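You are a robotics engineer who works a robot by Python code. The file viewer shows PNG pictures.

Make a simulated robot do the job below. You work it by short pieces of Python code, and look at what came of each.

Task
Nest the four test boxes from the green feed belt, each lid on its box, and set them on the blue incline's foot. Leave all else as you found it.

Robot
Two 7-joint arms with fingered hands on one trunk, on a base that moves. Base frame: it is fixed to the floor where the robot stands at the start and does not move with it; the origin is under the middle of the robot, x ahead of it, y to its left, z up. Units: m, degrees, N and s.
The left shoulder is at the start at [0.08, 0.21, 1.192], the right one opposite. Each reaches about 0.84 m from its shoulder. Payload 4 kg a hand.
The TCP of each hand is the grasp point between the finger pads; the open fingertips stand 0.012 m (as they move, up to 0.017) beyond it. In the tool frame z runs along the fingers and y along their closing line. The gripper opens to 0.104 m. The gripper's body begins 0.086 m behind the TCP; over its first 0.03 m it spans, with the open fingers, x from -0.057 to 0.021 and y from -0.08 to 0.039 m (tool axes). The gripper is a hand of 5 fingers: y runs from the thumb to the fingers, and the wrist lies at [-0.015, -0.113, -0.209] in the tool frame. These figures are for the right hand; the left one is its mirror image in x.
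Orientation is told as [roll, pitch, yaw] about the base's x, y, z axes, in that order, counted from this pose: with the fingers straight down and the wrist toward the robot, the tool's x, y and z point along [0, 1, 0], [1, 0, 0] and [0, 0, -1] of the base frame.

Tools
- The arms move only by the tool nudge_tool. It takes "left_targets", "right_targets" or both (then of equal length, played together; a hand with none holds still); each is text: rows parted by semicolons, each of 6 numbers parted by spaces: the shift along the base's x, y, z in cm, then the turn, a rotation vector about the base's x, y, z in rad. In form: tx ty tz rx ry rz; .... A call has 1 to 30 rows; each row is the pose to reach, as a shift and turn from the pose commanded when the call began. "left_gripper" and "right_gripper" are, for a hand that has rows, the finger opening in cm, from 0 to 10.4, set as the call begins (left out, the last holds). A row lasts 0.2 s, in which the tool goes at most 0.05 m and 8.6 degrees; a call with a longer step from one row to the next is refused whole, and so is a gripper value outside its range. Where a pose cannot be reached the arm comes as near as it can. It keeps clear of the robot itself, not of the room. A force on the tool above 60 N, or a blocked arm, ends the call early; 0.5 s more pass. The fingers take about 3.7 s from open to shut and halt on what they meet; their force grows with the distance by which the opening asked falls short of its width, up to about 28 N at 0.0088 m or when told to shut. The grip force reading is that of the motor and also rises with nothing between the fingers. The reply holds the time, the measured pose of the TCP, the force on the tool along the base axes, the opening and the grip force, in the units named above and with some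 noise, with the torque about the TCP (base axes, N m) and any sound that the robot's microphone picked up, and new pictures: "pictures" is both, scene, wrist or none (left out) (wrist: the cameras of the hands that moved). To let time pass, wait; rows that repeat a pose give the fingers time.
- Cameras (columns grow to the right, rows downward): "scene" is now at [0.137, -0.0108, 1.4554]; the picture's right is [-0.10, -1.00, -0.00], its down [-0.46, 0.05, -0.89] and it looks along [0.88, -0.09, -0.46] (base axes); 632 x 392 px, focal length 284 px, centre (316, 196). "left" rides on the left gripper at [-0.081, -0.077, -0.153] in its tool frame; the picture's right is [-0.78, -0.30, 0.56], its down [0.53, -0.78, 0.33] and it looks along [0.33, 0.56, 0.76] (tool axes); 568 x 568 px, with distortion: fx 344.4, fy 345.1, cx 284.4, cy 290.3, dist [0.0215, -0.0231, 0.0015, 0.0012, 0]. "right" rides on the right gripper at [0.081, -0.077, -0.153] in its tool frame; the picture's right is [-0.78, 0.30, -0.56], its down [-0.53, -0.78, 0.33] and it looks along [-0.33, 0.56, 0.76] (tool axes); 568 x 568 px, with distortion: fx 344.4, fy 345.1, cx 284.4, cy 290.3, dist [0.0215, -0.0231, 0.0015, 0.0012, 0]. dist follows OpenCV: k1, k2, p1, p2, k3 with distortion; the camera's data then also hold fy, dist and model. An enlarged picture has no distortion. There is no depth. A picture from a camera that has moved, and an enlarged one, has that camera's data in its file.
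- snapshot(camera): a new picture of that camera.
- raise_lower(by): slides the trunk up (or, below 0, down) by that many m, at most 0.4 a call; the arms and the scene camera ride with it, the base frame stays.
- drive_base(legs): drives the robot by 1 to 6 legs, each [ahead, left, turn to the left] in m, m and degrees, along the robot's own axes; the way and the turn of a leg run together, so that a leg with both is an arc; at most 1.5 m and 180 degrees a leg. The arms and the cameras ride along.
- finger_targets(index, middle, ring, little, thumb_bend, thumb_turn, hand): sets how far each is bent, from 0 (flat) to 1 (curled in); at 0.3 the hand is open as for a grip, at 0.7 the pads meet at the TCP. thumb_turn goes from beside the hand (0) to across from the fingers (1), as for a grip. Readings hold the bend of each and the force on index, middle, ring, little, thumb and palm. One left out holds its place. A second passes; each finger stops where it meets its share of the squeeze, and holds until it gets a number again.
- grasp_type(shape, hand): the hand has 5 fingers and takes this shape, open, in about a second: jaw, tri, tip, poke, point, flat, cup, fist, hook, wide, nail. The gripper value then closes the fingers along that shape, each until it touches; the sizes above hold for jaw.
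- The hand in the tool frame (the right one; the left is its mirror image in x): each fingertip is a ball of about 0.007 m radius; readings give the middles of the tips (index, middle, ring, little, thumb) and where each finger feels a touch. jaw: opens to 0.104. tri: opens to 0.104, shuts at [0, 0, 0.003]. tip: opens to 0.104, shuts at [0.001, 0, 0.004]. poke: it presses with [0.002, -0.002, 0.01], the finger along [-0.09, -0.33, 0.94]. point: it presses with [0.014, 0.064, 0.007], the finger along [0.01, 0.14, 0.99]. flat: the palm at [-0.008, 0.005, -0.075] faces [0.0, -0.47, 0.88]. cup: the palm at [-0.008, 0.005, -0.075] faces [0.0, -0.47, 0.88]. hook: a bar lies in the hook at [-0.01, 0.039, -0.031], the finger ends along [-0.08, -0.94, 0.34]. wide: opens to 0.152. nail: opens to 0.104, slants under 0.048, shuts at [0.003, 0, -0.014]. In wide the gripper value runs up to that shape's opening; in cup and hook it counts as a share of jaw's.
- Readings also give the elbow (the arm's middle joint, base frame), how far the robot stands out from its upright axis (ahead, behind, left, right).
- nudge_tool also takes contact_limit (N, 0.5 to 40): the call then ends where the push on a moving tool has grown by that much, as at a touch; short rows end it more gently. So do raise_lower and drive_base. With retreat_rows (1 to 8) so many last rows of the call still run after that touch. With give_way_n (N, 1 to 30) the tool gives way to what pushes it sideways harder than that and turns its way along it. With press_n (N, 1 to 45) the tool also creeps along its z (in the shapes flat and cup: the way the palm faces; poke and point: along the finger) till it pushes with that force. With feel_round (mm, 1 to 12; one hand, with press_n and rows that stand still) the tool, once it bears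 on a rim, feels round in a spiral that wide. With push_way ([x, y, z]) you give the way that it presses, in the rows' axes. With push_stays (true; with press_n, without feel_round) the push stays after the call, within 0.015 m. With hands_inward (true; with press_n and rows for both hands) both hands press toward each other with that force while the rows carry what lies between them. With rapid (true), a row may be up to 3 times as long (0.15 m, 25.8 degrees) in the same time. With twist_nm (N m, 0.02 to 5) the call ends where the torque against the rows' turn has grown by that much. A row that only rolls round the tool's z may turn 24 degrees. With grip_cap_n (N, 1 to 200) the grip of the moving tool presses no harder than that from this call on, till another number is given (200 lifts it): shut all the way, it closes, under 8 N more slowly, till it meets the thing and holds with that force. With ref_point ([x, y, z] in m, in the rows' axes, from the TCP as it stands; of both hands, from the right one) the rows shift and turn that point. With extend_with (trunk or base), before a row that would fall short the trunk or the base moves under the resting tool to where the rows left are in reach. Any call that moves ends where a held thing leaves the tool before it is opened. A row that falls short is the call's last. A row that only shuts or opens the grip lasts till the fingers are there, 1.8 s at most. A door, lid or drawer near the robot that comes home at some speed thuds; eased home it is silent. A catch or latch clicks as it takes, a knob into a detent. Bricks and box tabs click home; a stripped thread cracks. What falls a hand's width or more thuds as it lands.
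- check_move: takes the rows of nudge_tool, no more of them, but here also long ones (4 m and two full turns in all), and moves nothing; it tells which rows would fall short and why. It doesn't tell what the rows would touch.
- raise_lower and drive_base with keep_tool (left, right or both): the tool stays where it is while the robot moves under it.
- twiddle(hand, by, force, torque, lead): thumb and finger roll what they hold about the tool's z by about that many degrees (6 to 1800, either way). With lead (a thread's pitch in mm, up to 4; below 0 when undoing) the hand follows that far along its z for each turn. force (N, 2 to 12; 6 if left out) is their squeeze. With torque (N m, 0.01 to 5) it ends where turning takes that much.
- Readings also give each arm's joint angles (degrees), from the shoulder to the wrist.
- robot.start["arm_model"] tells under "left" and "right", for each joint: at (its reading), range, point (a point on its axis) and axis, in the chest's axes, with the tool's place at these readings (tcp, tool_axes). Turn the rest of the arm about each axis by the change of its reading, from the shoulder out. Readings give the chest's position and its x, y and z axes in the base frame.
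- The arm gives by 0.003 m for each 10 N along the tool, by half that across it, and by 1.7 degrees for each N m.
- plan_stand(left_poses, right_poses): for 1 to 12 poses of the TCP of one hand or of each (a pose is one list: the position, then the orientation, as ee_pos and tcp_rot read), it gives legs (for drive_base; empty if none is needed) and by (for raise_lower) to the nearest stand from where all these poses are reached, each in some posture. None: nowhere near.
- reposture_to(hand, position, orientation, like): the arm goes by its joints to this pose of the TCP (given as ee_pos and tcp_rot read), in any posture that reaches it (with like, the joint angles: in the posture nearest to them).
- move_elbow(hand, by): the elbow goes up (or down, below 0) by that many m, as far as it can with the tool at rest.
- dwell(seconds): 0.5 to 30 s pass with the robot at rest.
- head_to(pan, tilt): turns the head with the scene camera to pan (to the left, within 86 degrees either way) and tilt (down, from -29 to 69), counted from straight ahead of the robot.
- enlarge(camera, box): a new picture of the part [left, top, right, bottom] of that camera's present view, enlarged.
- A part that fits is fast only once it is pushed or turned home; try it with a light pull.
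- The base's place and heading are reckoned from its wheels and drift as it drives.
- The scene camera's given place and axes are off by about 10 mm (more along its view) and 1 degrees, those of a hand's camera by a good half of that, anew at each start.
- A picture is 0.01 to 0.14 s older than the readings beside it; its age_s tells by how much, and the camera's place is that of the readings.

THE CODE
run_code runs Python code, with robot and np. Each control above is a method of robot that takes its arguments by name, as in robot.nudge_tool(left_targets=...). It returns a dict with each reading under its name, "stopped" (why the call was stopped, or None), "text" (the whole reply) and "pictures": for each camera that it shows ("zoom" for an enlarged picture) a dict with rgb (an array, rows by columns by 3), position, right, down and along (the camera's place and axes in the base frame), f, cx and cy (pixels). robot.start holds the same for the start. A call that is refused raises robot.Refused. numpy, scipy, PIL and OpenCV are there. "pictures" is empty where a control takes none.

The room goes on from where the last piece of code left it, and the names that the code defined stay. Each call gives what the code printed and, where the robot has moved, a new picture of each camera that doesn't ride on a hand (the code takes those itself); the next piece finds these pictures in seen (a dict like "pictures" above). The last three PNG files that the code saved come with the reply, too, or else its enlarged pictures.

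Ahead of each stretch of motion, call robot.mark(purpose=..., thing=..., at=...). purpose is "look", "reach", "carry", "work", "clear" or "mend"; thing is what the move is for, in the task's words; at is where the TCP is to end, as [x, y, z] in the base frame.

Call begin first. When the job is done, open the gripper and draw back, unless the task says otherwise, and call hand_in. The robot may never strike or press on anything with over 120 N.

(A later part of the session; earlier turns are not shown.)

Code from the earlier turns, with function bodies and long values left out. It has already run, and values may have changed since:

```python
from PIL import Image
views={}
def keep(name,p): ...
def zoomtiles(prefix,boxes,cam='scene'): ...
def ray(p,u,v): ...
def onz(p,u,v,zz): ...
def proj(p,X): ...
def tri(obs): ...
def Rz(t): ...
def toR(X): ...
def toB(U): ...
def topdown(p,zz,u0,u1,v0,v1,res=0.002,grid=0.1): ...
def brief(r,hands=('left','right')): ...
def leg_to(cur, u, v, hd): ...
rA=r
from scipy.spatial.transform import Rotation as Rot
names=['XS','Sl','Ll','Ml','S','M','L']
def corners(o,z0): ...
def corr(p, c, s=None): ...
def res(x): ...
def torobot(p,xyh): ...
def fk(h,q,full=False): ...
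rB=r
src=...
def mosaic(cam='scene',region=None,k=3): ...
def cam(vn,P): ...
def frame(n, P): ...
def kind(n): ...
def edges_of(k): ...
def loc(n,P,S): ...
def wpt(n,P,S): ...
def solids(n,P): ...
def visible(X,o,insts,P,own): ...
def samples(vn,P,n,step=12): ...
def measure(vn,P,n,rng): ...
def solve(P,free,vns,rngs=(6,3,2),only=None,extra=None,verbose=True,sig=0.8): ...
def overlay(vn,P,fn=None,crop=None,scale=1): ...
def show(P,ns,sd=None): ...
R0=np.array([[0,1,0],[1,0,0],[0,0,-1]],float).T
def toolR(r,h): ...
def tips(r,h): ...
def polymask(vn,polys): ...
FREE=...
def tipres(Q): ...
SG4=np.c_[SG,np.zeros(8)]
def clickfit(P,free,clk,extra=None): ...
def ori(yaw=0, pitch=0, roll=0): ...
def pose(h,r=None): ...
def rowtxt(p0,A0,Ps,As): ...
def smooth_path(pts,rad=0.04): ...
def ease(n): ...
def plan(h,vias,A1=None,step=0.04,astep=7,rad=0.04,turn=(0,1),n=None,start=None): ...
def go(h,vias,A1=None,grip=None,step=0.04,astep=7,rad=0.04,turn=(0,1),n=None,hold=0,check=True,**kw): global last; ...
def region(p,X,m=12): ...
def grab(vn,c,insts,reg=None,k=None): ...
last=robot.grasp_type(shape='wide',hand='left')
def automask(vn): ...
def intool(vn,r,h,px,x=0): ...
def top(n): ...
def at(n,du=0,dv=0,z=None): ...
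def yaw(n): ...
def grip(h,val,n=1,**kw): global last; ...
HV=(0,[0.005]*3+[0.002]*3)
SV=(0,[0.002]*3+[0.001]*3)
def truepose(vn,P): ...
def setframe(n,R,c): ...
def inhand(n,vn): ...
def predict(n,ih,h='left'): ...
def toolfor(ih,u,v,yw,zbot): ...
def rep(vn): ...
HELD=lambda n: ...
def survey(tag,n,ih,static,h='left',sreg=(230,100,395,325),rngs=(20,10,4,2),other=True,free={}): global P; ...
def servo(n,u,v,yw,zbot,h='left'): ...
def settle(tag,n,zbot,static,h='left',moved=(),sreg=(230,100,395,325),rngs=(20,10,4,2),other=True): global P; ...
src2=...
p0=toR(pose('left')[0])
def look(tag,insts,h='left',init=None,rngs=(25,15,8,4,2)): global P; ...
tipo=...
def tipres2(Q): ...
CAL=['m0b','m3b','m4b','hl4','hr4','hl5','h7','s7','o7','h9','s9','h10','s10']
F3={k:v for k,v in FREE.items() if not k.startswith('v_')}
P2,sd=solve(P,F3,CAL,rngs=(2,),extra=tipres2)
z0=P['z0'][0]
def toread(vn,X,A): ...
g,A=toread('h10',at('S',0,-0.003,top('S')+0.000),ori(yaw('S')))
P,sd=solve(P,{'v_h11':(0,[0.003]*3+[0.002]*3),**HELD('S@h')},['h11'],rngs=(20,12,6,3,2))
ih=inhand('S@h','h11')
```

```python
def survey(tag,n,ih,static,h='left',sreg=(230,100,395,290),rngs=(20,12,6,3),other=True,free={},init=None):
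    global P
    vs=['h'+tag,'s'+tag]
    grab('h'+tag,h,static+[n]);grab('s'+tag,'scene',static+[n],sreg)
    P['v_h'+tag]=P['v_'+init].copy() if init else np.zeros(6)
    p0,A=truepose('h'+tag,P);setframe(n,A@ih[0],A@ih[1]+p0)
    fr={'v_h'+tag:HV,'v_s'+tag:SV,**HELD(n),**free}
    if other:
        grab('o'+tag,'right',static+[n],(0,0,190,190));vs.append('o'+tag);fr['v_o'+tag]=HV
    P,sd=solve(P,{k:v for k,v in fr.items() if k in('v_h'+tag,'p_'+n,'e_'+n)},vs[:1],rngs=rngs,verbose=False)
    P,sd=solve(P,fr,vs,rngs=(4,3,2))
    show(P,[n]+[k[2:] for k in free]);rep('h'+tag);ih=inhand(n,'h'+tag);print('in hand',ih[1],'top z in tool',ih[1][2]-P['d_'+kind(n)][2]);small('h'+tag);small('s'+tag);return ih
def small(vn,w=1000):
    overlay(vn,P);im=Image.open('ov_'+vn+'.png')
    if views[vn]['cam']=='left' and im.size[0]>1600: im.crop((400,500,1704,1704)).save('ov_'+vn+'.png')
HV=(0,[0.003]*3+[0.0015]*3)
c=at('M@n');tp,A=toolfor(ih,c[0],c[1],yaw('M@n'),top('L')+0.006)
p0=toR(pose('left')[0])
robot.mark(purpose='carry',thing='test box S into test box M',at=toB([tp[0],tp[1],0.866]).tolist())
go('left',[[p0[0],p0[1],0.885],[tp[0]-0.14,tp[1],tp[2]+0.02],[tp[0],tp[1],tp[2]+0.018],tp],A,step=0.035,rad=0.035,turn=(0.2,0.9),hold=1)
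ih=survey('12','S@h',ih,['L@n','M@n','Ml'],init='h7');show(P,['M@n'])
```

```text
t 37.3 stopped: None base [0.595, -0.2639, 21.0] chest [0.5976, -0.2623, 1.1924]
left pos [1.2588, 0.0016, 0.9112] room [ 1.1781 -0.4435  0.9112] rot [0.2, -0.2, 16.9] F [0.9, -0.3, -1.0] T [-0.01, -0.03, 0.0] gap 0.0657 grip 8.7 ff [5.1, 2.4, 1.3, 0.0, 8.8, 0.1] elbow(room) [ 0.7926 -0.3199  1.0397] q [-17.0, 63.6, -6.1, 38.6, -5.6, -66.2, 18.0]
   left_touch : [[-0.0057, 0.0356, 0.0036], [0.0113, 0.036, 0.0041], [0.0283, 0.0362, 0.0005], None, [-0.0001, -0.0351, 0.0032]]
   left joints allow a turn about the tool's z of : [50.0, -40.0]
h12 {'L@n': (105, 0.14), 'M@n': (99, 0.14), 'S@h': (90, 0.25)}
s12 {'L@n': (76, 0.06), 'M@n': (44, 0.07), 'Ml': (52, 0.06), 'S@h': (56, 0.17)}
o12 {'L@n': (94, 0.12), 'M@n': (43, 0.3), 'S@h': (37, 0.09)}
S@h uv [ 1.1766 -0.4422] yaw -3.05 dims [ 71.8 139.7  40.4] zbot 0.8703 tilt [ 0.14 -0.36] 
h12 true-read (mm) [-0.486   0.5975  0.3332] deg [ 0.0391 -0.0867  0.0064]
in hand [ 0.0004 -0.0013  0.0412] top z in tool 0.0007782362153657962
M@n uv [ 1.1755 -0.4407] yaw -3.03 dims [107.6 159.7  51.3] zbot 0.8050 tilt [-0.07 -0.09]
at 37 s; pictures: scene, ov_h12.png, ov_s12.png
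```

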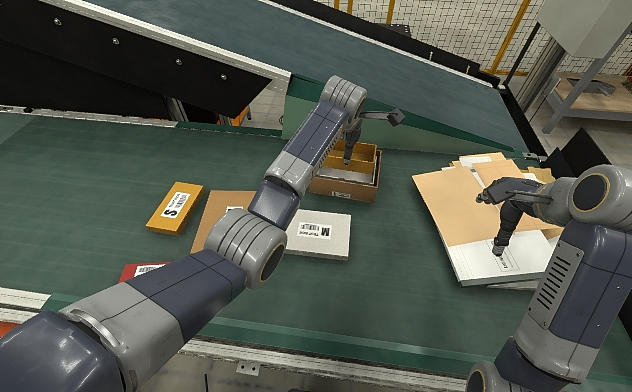

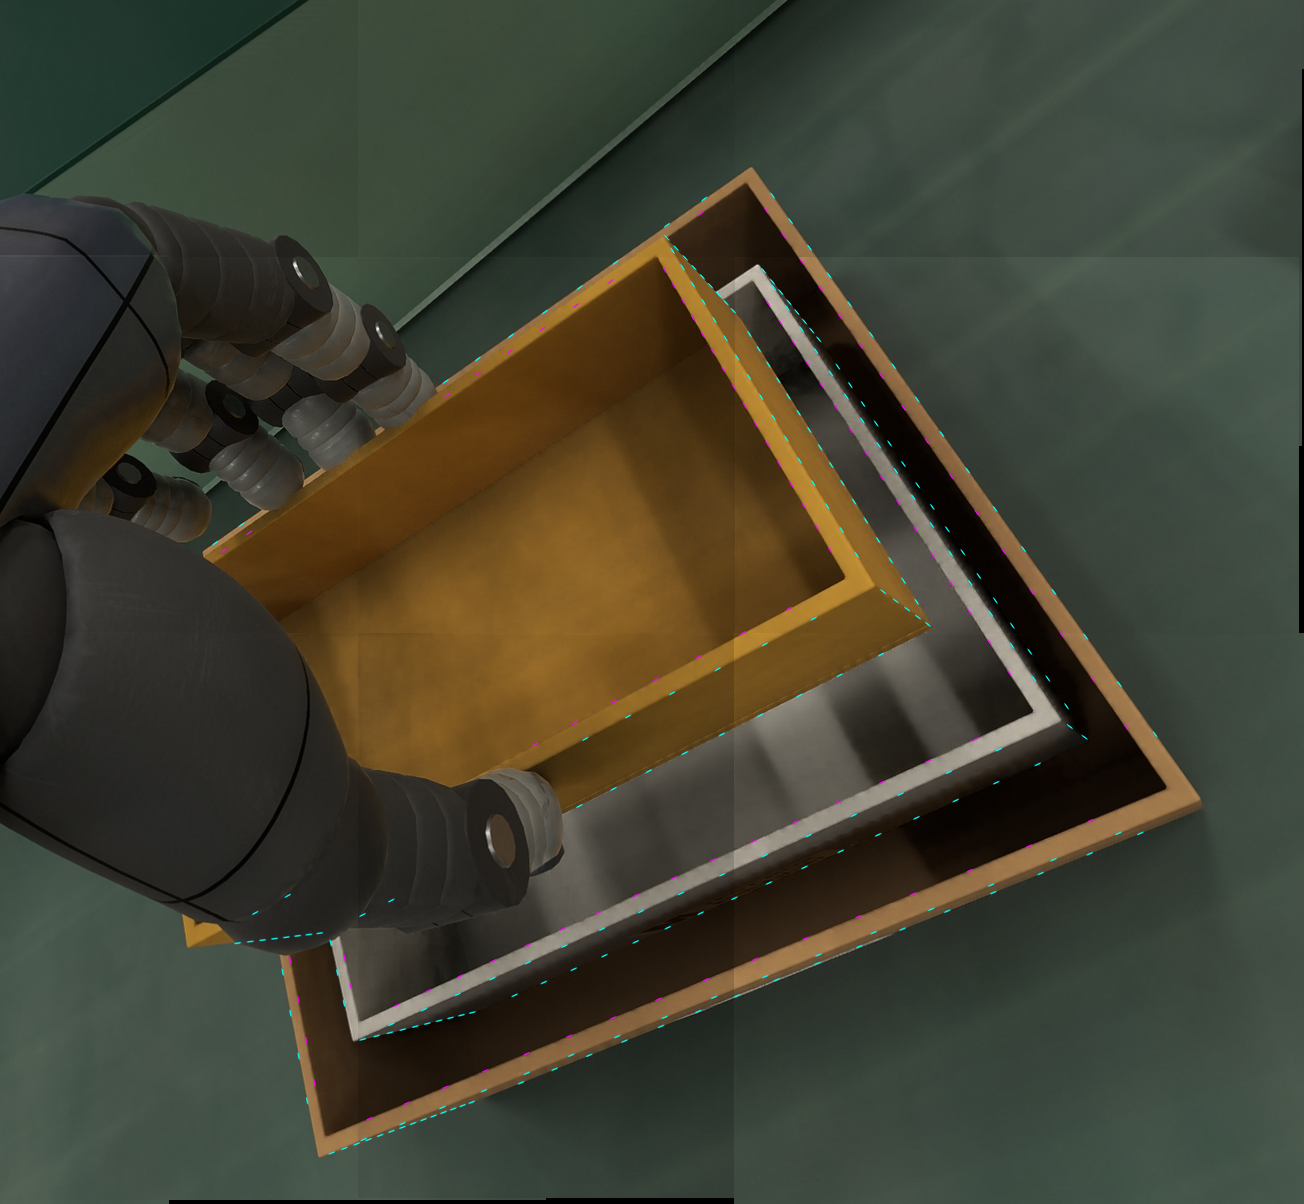

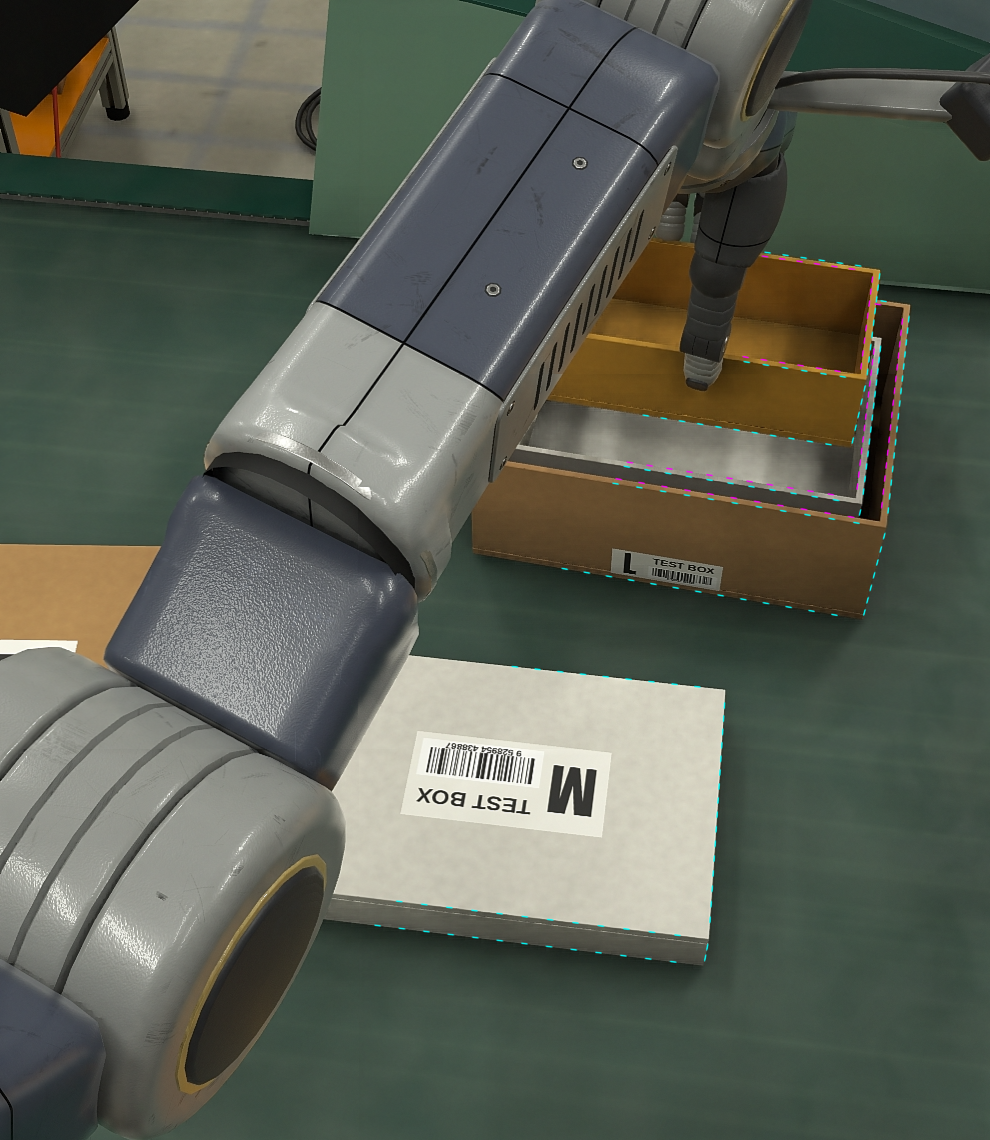

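```python
def edgerep(vn,n,rng=8):
    m=measure(vn,P,n,rng)
    if not len(m): return
    e=((proj(cam(vn,P),wpt(n,P,m[:,:4]))-m[:,4:6])*m[:,6:8]).sum(1);d={}
    for S,x in zip(m[:,:4],e):
        k=({1:'F',-1:'N'}.get(round(S[0],4),'')+{1:'L',-1:'R'}.get(round(S[1],4),'')+{1:'t',0:'b'}.get(round(S[2],4),'v')+('i' if S[3]>0.5 else ''));d.setdefault(k,[]).append(x)
    print(vn,n,' '.join('%s(%d)%.1f'%(k,len(v),np.median(v)) for k,v in d.items()))
for vn in ('h12','s12','o12'):
    for n in ('S@h','M@n','L@n'): edgerep(vn,n,8 if vn[0]=='h' else 5)
print(proj(cam('h12',P),wpt('S@h',P,SG4)))
overlay('s12',P,'a.png',crop=(520,230,930,540),scale=3);overlay('o12',P,'b.png',scale=2);overlay('h12',P,'c.png',crop=(550,700,1400,1500),scale=2)
```

```text
h12 S@h Ft(8)0.6 Fti(8)-4.6 Rt(16)-0.1 Rb(16)0.8 FRv(9)-0.5 Rti(16)0.0 Nt(7)-0.1 Nb(9)-0.5 NRv(5)0.8 Nti(7)0.7 NLv(2)2.9
h12 M@n Rt(16)0.0 Rb(6)-6.4 FRv(7)-0.3 Rti(16)0.2 Nt(16)-0.2 Nb(10)0.2 NRv(2)-0.5 Nti(16)0.0 Lt(3)-0.2 NLv(10)0.2 Lti(2)0.1
h12 L@n Ft(2)-0.4 Fti(1)-0.1 Rt(16)0.1 Rti(16)-0.3 Nt(16)0.0 Nb(16)0.2 Nti(16)0.0 Lt(4)-0.3 NLv(14)-0.1 Lti(4)0.2
s12 S@h Ft(6)-1.2 Fti(6)-1.0 Rt(9)-0.0 Rti(8)0.1 Nt(6)-0.4 Nb(11)-0.1 NRv(5)-0.3 Nti(5)-0.2
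s12 M@n Rt(13)0.0 Rti(13)0.1 Nt(11)-0.2 NRv(1)-0.0 Nti(7)0.0
s12 L@n Ft(1)0.4 Fti(1)0.5 Rt(16)-0.0 Rti(16)-0.0 Nt(11)-0.2 Nb(13)-0.1 NRv(7)-0.1 Nti(11)-0.1
o12 S@h Rb(15)-0.1 FRv(5)-1.9 Nb(5)-0.1 NRv(12)0.2
o12 M@n Ft(1)0.0 Fti(1)0.2 Rt(16)0.2 FRv(1)0.1 Rti(16)0.4 Nt(6)-0.1 NRv(1)-0.9 Nti(1)0.3
o12 L@n Ft(3)0.4 Fti(2)0.5 Rt(16)-0.0 Rb(16)-0.2 FRv(13)-0.1 Rti(16)-0.2 Nt(5)-0.0 Nb(5)0.0 NRv(13)-0.2 Nti(5)0.1
[[ 534.0856 1100.0881]
 [1060.5592  730.9556]
 [1275.64   1086.0747]
 [ 586.1788 1449.3603]
 [ 728.3434 1432.1875]
 [1333.2543 1128.2733]
 [1138.1102  815.9628]
 [ 660.4226 1126.8203]]
at 37 s; pictures: a.png, b.png, c.png
```

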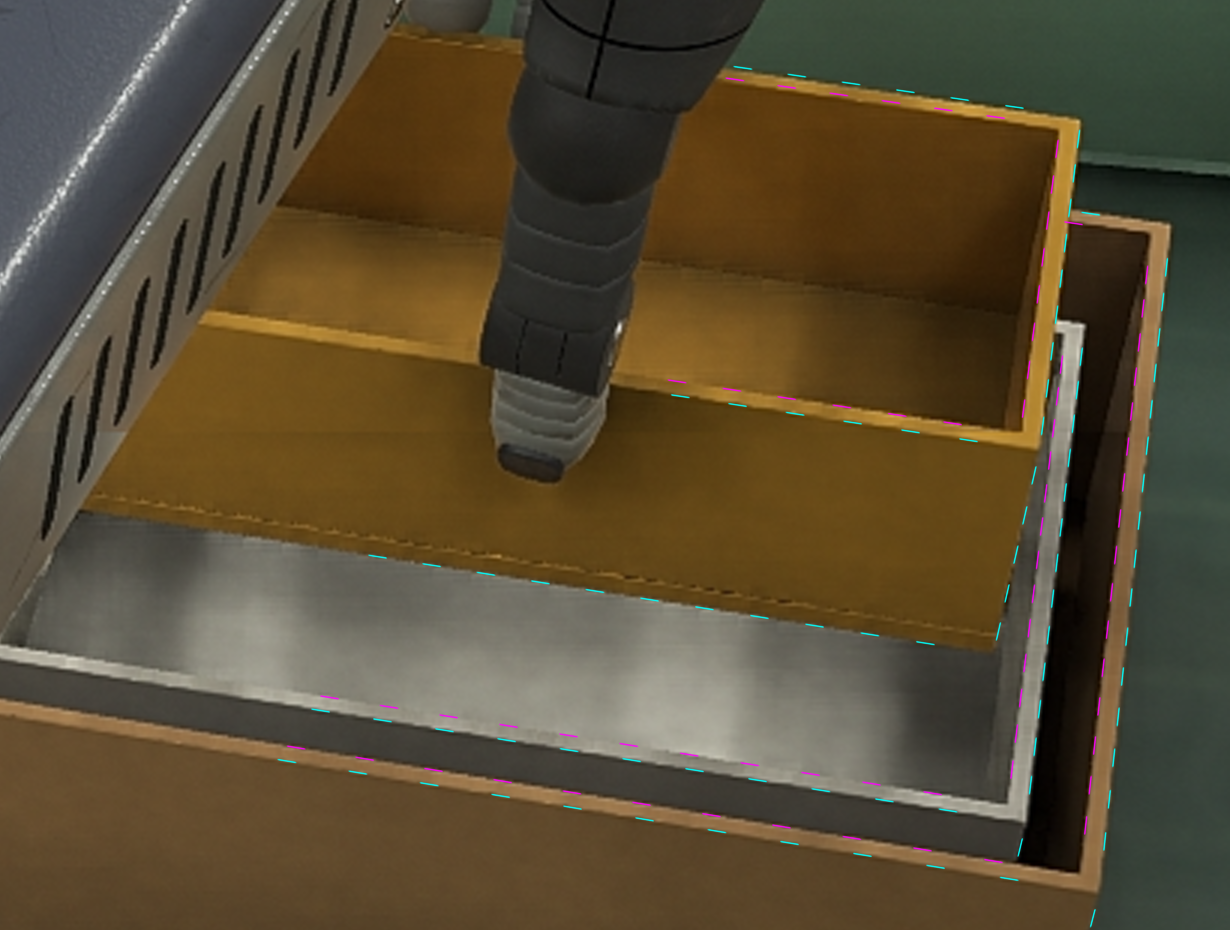

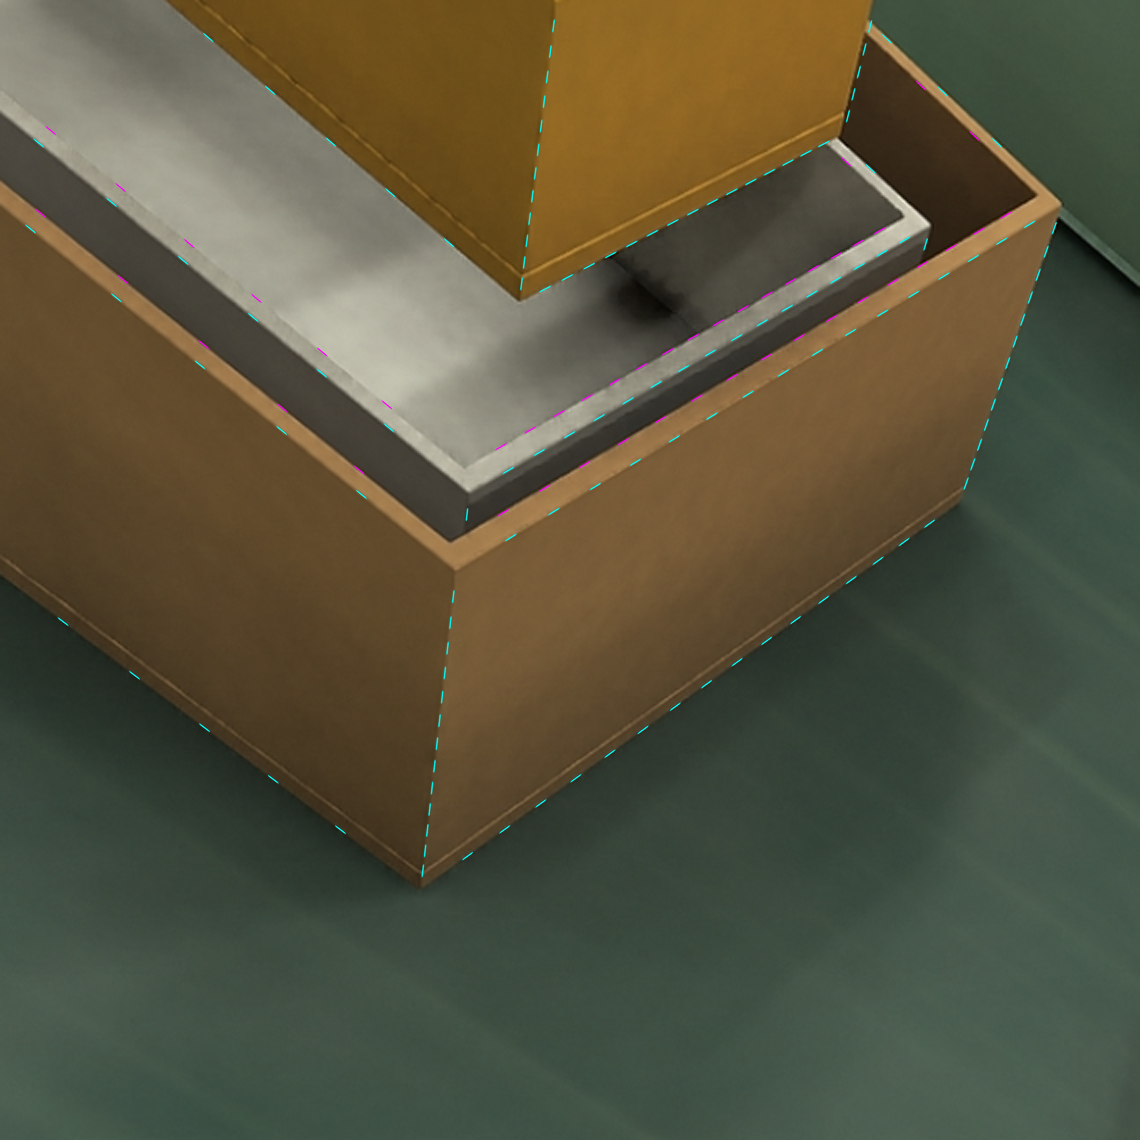

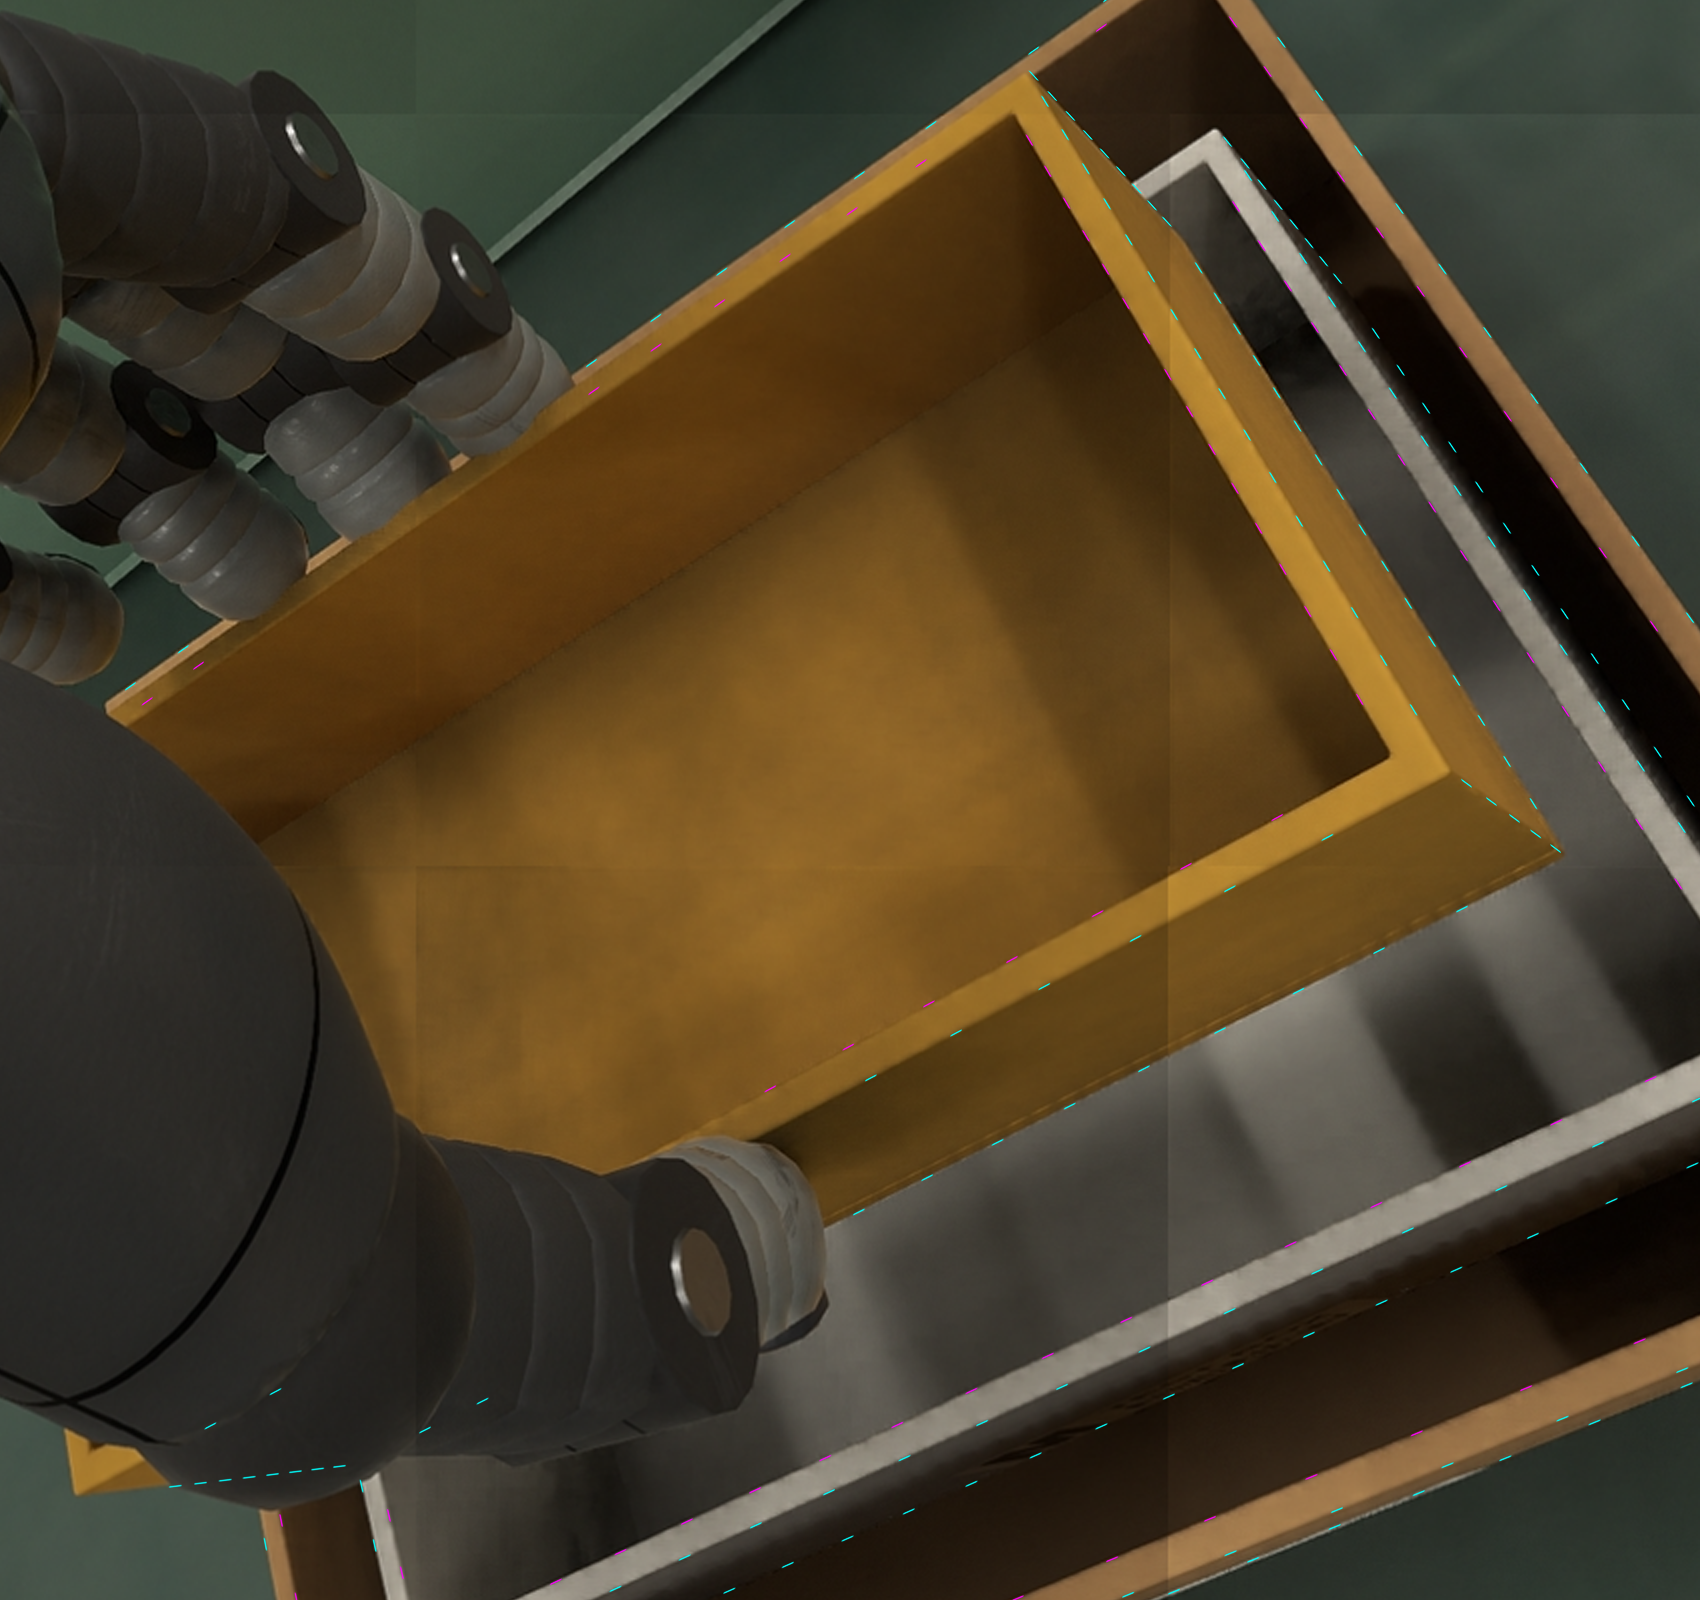

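```python
_samples=samples
def ename(S): return {1:'F',-1:'N'}.get(round(S[0],4),'')+{1:'L',-1:'R'}.get(round(S[1],4),'')+{1:'t',0:'b'}.get(round(S[2],4),'v')+('i' if S[3]>0.5 else '')
def samples(vn,P,n,step=12):
    ig=views[vn].get('ignore',{}).get(n,());return [s for s in _samples(vn,P,n,step) if ename(s[0]) not in ig]
PALM=np.array([(0,940),(170,835),(400,675),(540,690),(600,800),(595,930),(500,1010),(600,1040),(700,1150),(760,1260),(800,1440),(680,1465),(610,1425),(400,1330),(300,1560),(190,1704),(0,1704)],float)
automask('h12')
views['h12']['ignore']={'S@h':['Ft'],'M@n':['Rb']}
def refit(tag,n,rngs=(8,5,3,2),free={}):
    global P
    vs=[c+tag for c in 'hso' if c+tag in views]
    P,sd=solve(P,{**{'v_'+v:(SV if v[0]=='s' else HV) for v in vs},**HELD(n),**free},vs,rngs=rngs);show(P,[n]+[k[2:] for k in free if k[0]=='p']);rep('h'+tag)
    ih=inhand(n,'h'+tag);print('in hand',ih[1])
    for vn in vs: edgerep(vn,n,8 if vn[0]=='h' else 5)
    return ih
ih=refit('12','S@h')
```

```text
h12 {'L@n': (105, 0.16), 'M@n': (96, 0.16), 'S@h': (87, 0.13)}
s12 {'L@n': (76, 0.08), 'M@n': (44, 0.05), 'Ml': (52, 0.04), 'S@h': (56, 0.26)}
o12 {'L@n': (94, 0.13), 'M@n': (43, 0.36), 'S@h': (36, 0.44)}
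S@h uv [ 1.1759 -0.4423] yaw -2.93 dims [ 71.8 139.7  40.4] zbot 0.8698 tilt [-0.17  0.48] 
h12 true-read (mm) [-0.5113  0.6869  0.6254] deg [-0.0753 -0.0947  0.0058]
in hand [ 0.0003 -0.0019  0.042 ]
h12 S@h Fti(9)-0.9 Rt(16)-0.0 Rb(16)-0.0 FRv(9)0.1 Rti(16)-0.0 Nt(6)-0.5 Nb(9)-4.3 NRv(6)0.9 Nti(6)0.4 Lt(1)1.5 NLv(4)-2.9
s12 S@h Ft(6)0.1 Fti(6)0.1 Rt(9)0.3 Rti(8)0.3 Nt(6)0.2 Nb(11)-0.9 NRv(5)-0.5 Nti(5)0.3
o12 S@h Rb(15)-0.8 FRv(5)-1.1 Nb(5)-1.0 NRv(11)0.5
at 37 s; pictures: none, as the robot has not moved
```

```python
Pb=dict(P)
ih=refit('12','S@h',free={'d_S':(None,[0.0003,0.0003,0.003])})
print(P['d_S'],Pb['d_S'])
Pk=dict(P);P=dict(Pb)
ih7=refit('7','M@7',free={'d_M':(None,[0.0003,0.0003,0.003])});print(P['d_M'],Pb['d_M'])
P=dict(Pb)
```

```text
h12 {'L@n': (111, 0.14), 'M@n': (96, 0.13), 'S@h': (96, 0.1)}
s12 {'L@n': (76, 0.05), 'M@n': (44, 0.04), 'Ml': (52, 0.02), 'S@h': (56, 0.07)}
o12 {'L@n': (94, 0.11), 'M@n': (43, 0.27), 'S@h': (37, 0.09)}
S@h uv [ 1.1761 -0.4423] yaw -3.07 dims [ 70.8 139.7  40.3] zbot 0.8703 tilt [-0.07 -0.36] 
h12 true-read (mm) [-0.5061  0.6209  0.4429] deg [ 0.0074 -0.102   0.0056]
in hand [ 0.0003 -0.0017  0.0414]
h12 S@h Fti(9)-0.1 Rt(16)-0.1 Rb(16)0.2 FRv(9)0.0 Rti(16)0.0 Nt(6)-0.2 Nb(9)-0.4 NRv(5)0.5 Nti(6)0.6 Lt(1)0.6 NLv(3)-0.8
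s12 S@h Ft(6)-0.0 Fti(6)0.1 Rt(9)-0.0 Rti(8)0.1 Nt(6)-0.2 Nb(11)0.1 NRv(5)-0.3 Nti(5)-0.0
o12 S@h Rb(15)-0.1 FRv(5)-0.6 Nb(5)0.2 NRv(12)0.1
[0.0708 0.1397 0.0403] [0.0718 0.1397 0.0404]
h7 {'L': (117, 0.18), 'M@7': (134, 0.11)}
s7 {'L': (64, 0.05), 'Ml': (54, 0.04), 'S': (149, 0.06), 'M@7': (67, 0.08)}
o7 {'L': (90, 0.14), 'M@7': (42, 0.09)}
M@7 uv [ 1.1752 -0.4423] yaw -2.99 dims [106.6 160.   51.4] zbot 0.8734 tilt [ 1.32 -0.18] 
h7 true-read (mm) [-0.4519 -1.5881  0.4107] deg [-0.1161 -0.0599  0.0278]
in hand [ 0.0037 -0.001   0.0461]
h7 M@7 Ft(7)-0.3 Fti(8)-0.0 Rt(16)-0.0 Rb(16)0.2 FRv(12)0.1 Rti(16)-0.1 Nt(11)-0.1 Nb(11)-0.1 NRv(4)2.7 Nti(10)0.2 Lt(4)-0.2 NLv(16)-0.2 Lti(3)0.6
s7 M@7 Ft(6)-0.0 Fti(6)0.1 Rt(13)-0.0 Rti(13)0.1 Nt(7)-0.1 Nb(11)-0.2 NRv(7)-0.0 Nti(4)-0.0
o7 M@7 Rb(16)0.1 FRv(5)-0.6 Nb(5)0.0 NRv(16)0.3
[0.1066 0.16   0.0514] [0.1076 0.1597 0.0513]
at 37 s; pictures: none, as the robot has not moved
```

```python
exec(src[src.index('def loc'):src.index('def visible')].replace("P['d_'+kind(n)]","P.get('d_'+n,P['d_'+kind(n)])"))
P=dict(Pk);P['d_S@h']=Pk['d_S'];P['d_S']=Pb['d_S']
c=at('M@n');tp,A=servo('S@h',c[0]-0.0005,c[1],yaw('M@n'),0.8228)
go('left',[tp+[0,0,0.036],tp],A,step=0.008,turn=(0,0.2),rad=0.004,contact_limit=4,hold=1)
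ih=survey('13','S@h',ih,['L@n','M@n','Ml'],init='h12')
for vn in ('h13','s13','o13'): edgerep(vn,'S@h',6)
```

```text
t 40.6 stopped: None base [0.595, -0.2639, 21.0] chest [0.5977, -0.2624, 1.1924]
left pos [1.2556, 0.0, 0.8666] room [ 1.1745 -0.4438  0.8666] rot [0.2, -0.1, 16.9] F [0.7, 0.7, -0.2] T [-0.01, -0.02, 0.0] gap 0.0665 grip 9.2 ff [4.7, 2.3, 1.5, 0.0, 8.5, 0.0] elbow(room) [ 0.7816 -0.3144  1.0259] q [-17.1, 60.3, -6.3, 35.8, -6.2, -60.3, 19.2]
   left_touch : [[-0.0068, 0.0357, 0.0041], [0.0112, 0.0365, 0.0038], [0.0263, 0.0352, 0.0003], None, [-0.0009, -0.0353, 0.0028]]
   left joints allow a turn about the tool's z of : [50.0, -40.0]
h13 {'L@n': (120, 0.23), 'M@n': (115, 0.12), 'S@h': (89, 0.11)}
s13 {'L@n': (82, 0.06), 'M@n': (58, 0.07), 'Ml': (50, 0.03), 'S@h': (44, 0.08)}
o13 {'L@n': (95, 0.12), 'M@n': (53, 0.17), 'S@h': (52, 0.09)}
S@h uv [ 1.1741 -0.4421] yaw -2.91 dims [ 71.8 139.7  40.4] zbot 0.8247 tilt [-0.05 -0.5 ] 
h13 true-read (mm) [-0.7941 -0.6095  0.1944] deg [-0.0128 -0.1432  0.0108]
in hand [0.0022 0.     0.0421] top z in tool 0.0016948998919916955
h13 S@h Ft(7)-0.4 Fti(7)0.0 Rt(16)0.0 Rb(7)0.1 FRv(9)-0.1 Rti(16)0.0 Nt(6)-0.3 Nb(8)-0.4 NRv(5)0.9 Nti(6)0.5 Lt(1)-0.2 NLv(3)-0.7
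s13 S@h Ft(6)0.1 Fti(6)0.2 Rt(9)0.1 Rti(8)0.1 Nt(6)-0.3 NRv(3)0.0 Nti(6)-0.1
o13 S@h Ft(3)-0.0 Fti(3)0.2 Rt(15)-0.0 FRv(4)-0.5 Rti(13)0.0 Nt(6)-0.3 NRv(3)0.4 Nti(5)0.2
at 41 s; pictures: scene, ov_h13.png, ov_s13.png
```

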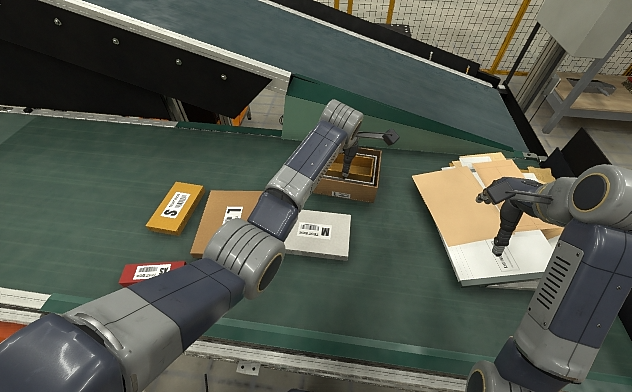

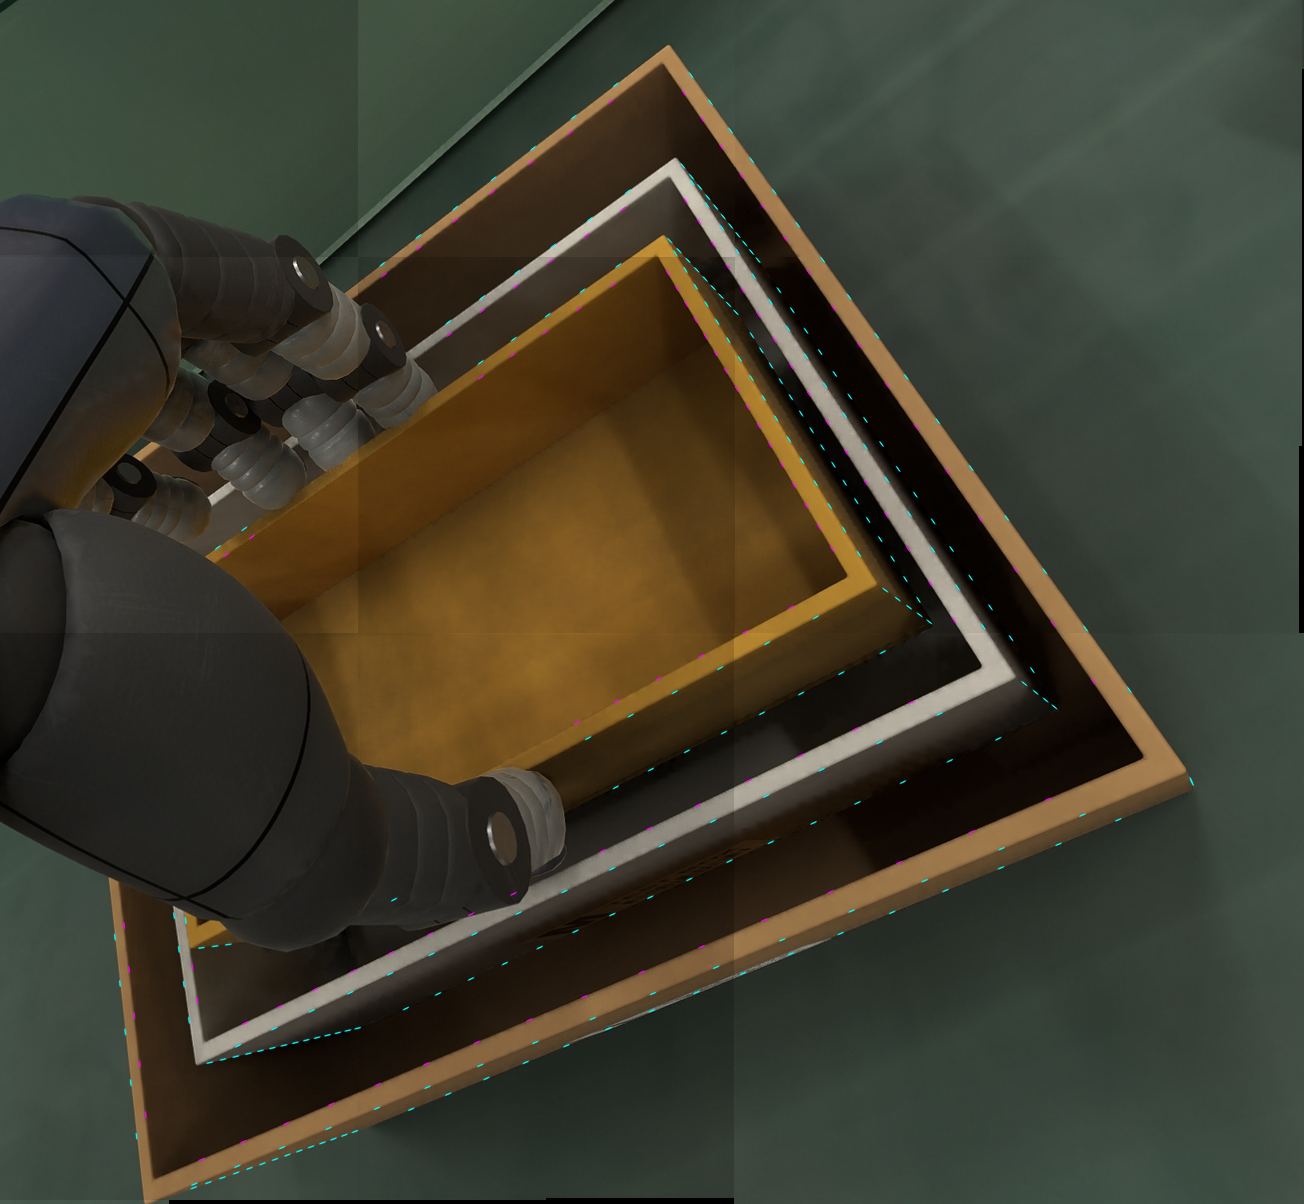

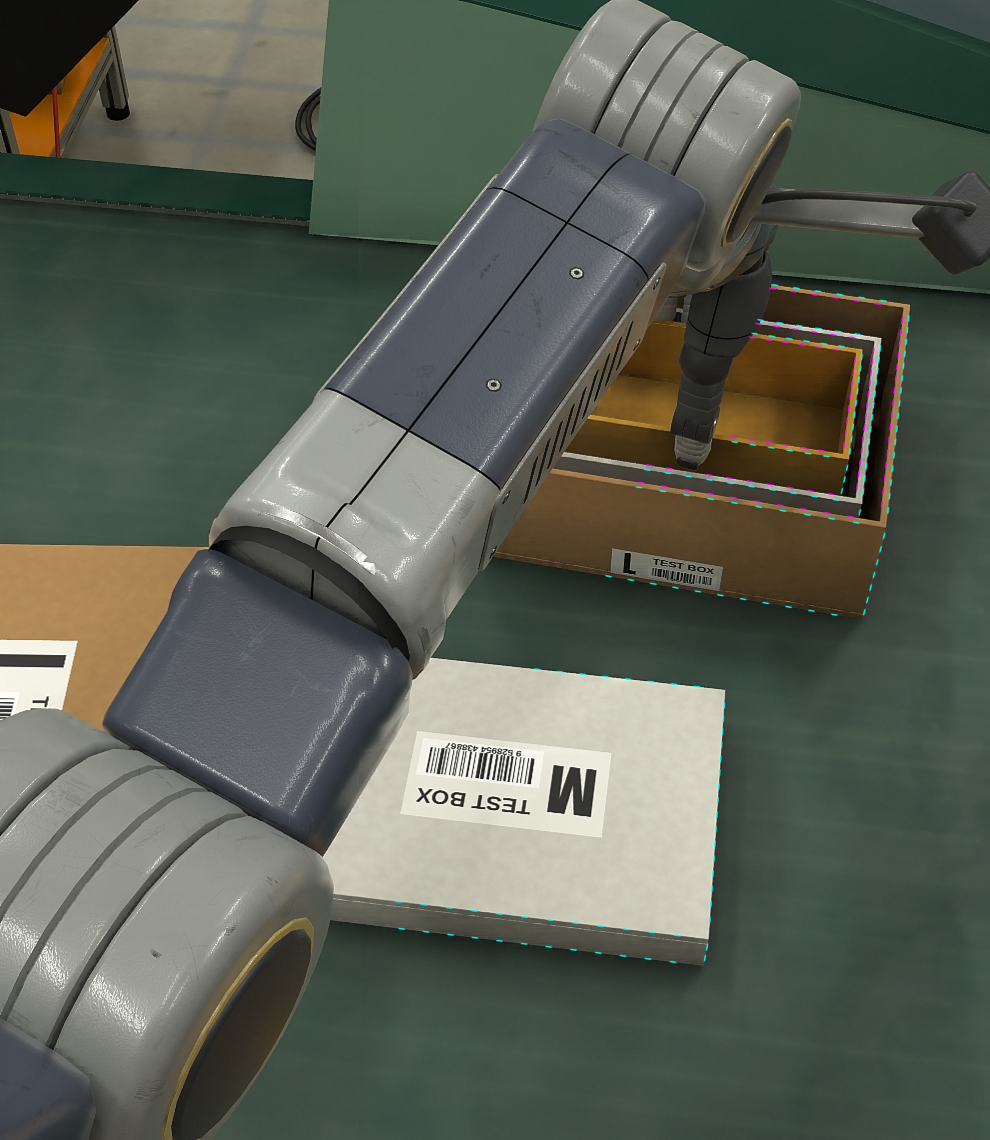

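```python
rs=[robot.snapshot(camera='left') for i in range(6)]
print(rs[0].keys())
for q in rs: print(q.get('clock'),q.get('left_ee_pos'),q.get('left_tcp_rot'),q['pictures']['left']['position'],q['pictures']['left']['along'])
for vn in ['hl5','hl6','h7','h8','h9','h10','h11','h12','h13']:
    v=views[vn];p0,A=pose('left',v['r']);C=np.stack([v['right'],v['down'],v['along']],1)
    print(vn,A.T@(v['position']-p0),(A.T@C)[:,2],(A.T@C)[:,0])
```

```text
dict_keys(['stopped', 'text', 'taken', 'pictures'])
None None None [ 1.2061 -0.0993  1.0176] [ 0.4363  0.4841 -0.7585]
None None None [ 1.2061 -0.0993  1.0176] [ 0.4363  0.4841 -0.7585]
None None None [ 1.2061 -0.0993  1.0176] [ 0.4363  0.4841 -0.7585]
None None None [ 1.2061 -0.0993  1.0176] [ 0.4363  0.4841 -0.7585]
None None None [ 1.2061 -0.0993  1.0176] [ 0.4363  0.4841 -0.7585]
None None None [ 1.2061 -0.0993  1.0176] [ 0.4363  0.4841 -0.7585]
hl5 [-0.0817 -0.0769 -0.1516] [0.3344 0.5578 0.7597] [-0.7772 -0.2926  0.557 ]
hl6 [-0.0808 -0.0751 -0.1522] [0.3342 0.5549 0.7617] [-0.7768 -0.2956  0.5561]
h7 [-0.0804 -0.0773 -0.1519] [0.3362 0.557  0.7594] [-0.7747 -0.2949  0.5593]
h8 [-0.08   -0.077  -0.1528] [0.3331 0.558  0.7601] [-0.7773 -0.2938  0.5563]
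h9 [-0.0801 -0.0767 -0.1529] [0.3331 0.5564 0.7612] [-0.7774 -0.2949  0.5557]
h10 [-0.0809 -0.0767 -0.1537] [0.3331 0.5576 0.7604] [-0.7766 -0.2952  0.5566]
h11 [-0.0796 -0.0766 -0.1524] [0.3337 0.5559 0.7614] [-0.7763 -0.2962  0.5563]
h12 [-0.082  -0.0776 -0.1522] [0.333  0.557  0.7609] [-0.7772 -0.2948  0.5559]
h13 [-0.0801 -0.076  -0.1514] [0.3337 0.5569 0.7606] [-0.7768 -0.2946  0.5565]
at 41 s; pictures: none, as the robot has not moved
```

```python
ms=[]
for vn,r_,h in [('hl4',rB,'left'),('h_left',rA,'left'),('hr4',rB,'right'),('h_right',rA,'right'),('o13',views['o13']['r'],'right'),('o9',views['o9']['r'],'right'),('hlw',views['hlw']['r'],'left')]:
    v=views[vn];p0,A=pose(h,r_);C=A.T@np.stack([v['right'],v['down'],v['along']],1);t=A.T@(v['position']-p0)
    if h=='right': C=np.diag([-1,1,1])@C@np.diag([-1,1,1]);t=t*[-1,1,1]
    ms.append((t,C));print(vn,t)
tm=np.mean([m[0] for m in ms],0);Cm=Rot.from_matrix([m[1] for m in ms]).mean().as_matrix();print(tm,Cm)
MOUNT={'left':(tm,Cm),'right':(tm*[-1,1,1],np.diag([-1,1,1])@Cm@np.diag([-1,1,1]))}
def campose(v,h):
    C=Rot.from_matrix(np.stack([v['right'],v['down'],v['along']],1)).as_matrix();A=C@MOUNT[h][1].T;return v['position']-A@MOUNT[h][0],A
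def refresh():
    for h in ('left','right'):
        for i in range(6):
            p,A=campose(robot.snapshot(camera=h)['pictures'][h],h)
            if i and np.abs(p-pp).max()<1e-6: break
            pp=p
        last[h+'_ee_pos']=p.round(5).tolist();last[h+'_tcp_rot']=Rot.from_matrix(A@R0.T).as_euler('xyz',degrees=True).round(3).tolist()
for vn,v in views.items():
    if v.get('cam')=='left' and 'r' in v:
        p,A=campose(v,'left');v['r']=dict(v['r']);v['r']['left_ee_pos']=p.tolist();v['r']['left_tcp_rot']=Rot.from_matrix(A@R0.T).as_euler('xyz',degrees=True).tolist()
_go=go;_grip=grip
def go(h,vias,A1=None,**kw):
    r=_go(h,vias,A1,**kw);refresh();p,A=pose(h)
    print('settled',toR(p),'miss mm',((toR(p)-vias[-1])*1000).round(2),'deg',None if A1 is None else np.degrees(toR(Rot.from_matrix(A@A1.T).as_rotvec())).round(2));return r
def grip(h,val,**kw):
    r=_grip(h,val,**kw);refresh();print('settled',toR(pose(h)[0]));return r
refresh();print(toR(pose('left')[0]),inhand('S@h','h13')[1],inhand('M@7','h7')[1])
c=at('M@n');tp,A=servo('S@h',c[0],c[1],yaw('M@n'),0.8225)
go('left',[tp],A,step=0.003,hold=1)
ih=survey('14','S@h',inhand('S@h','h13'),['L@n','M@n','Ml'],init='h13')
```

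```text
hl4 [-0.0817 -0.0765 -0.1521]
h_left [-0.0817 -0.0771 -0.1513]
hr4 [-0.083  -0.0749 -0.1527]
h_right [-0.0836 -0.0785 -0.1537]
o13 [-0.0833 -0.0749 -0.1525]
o9 [-0.0832 -0.0749 -0.1525]
hlw [-0.0816 -0.0766 -0.1522]
[-0.0826 -0.0762 -0.1524] [[-0.7758  0.5346  0.335 ]
 [-0.2953 -0.7769  0.556 ]
 [ 0.5576  0.3325  0.7606]]
[ 1.1751 -0.4416  0.8655] [ 0.     -0.0004  0.041 ] [0.0011 0.0004 0.0468]
t 41.3 stopped: None base [0.595, -0.2639, 21.0] chest [0.5977, -0.2623, 1.1924]
left pos [1.2571, 0.0022, 0.863] room [ 1.1767 -0.4423  0.863 ] rot [0.0, 0.4, 17.0] F [0.4, 0.3, 0.0] T [-0.04, -0.02, -0.02] gap 0.0665 grip 8.8 ff [4.8, 2.3, 1.5, 0.0, 8.5, 0.1] elbow(room) [ 0.7821 -0.3166  1.0274] q [-17.0, 61.0, -6.2, 34.3, -5.9, -59.9, 18.9]
   left_touch : [[-0.0059, 0.0361, 0.0044], [0.0109, 0.0359, 0.0037], [0.0267, 0.0353, 0.0011], None, [-0.0013, -0.0355, 0.0031]]
   left joints allow a turn about the tool's z of : [40.0, -30.0]
settled [ 1.175  -0.4404  0.8631] miss mm [-1.87 -0.13 -0.23] deg [-0.14  0.07  0.14]
h14 {'L@n': (116, 0.22), 'M@n': (118, 0.12), 'S@h': (94, 0.12)}
s14 {'L@n': (82, 0.05), 'M@n': (57, 0.05), 'Ml': (50, 0.03), 'S@h': (44, 0.06)}
o14 {'L@n': (95, 0.11), 'M@n': (53, 0.17), 'S@h': (51, 0.08)}
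S@h uv [ 1.175  -0.4407] yaw -2.90 dims [ 71.8 139.7  40.4] zbot 0.8224 tilt [-0.08  0.12] 
h14 true-read (mm) [ 0.606  -0.3911  0.3814] deg [ 0.0474 -0.1173 -0.0067]
in hand [ 0.     -0.0004  0.041 ] top z in tool 0.0006213705838577221
at 41 s; pictures: scene, ov_h14.png, ov_s14.png
```

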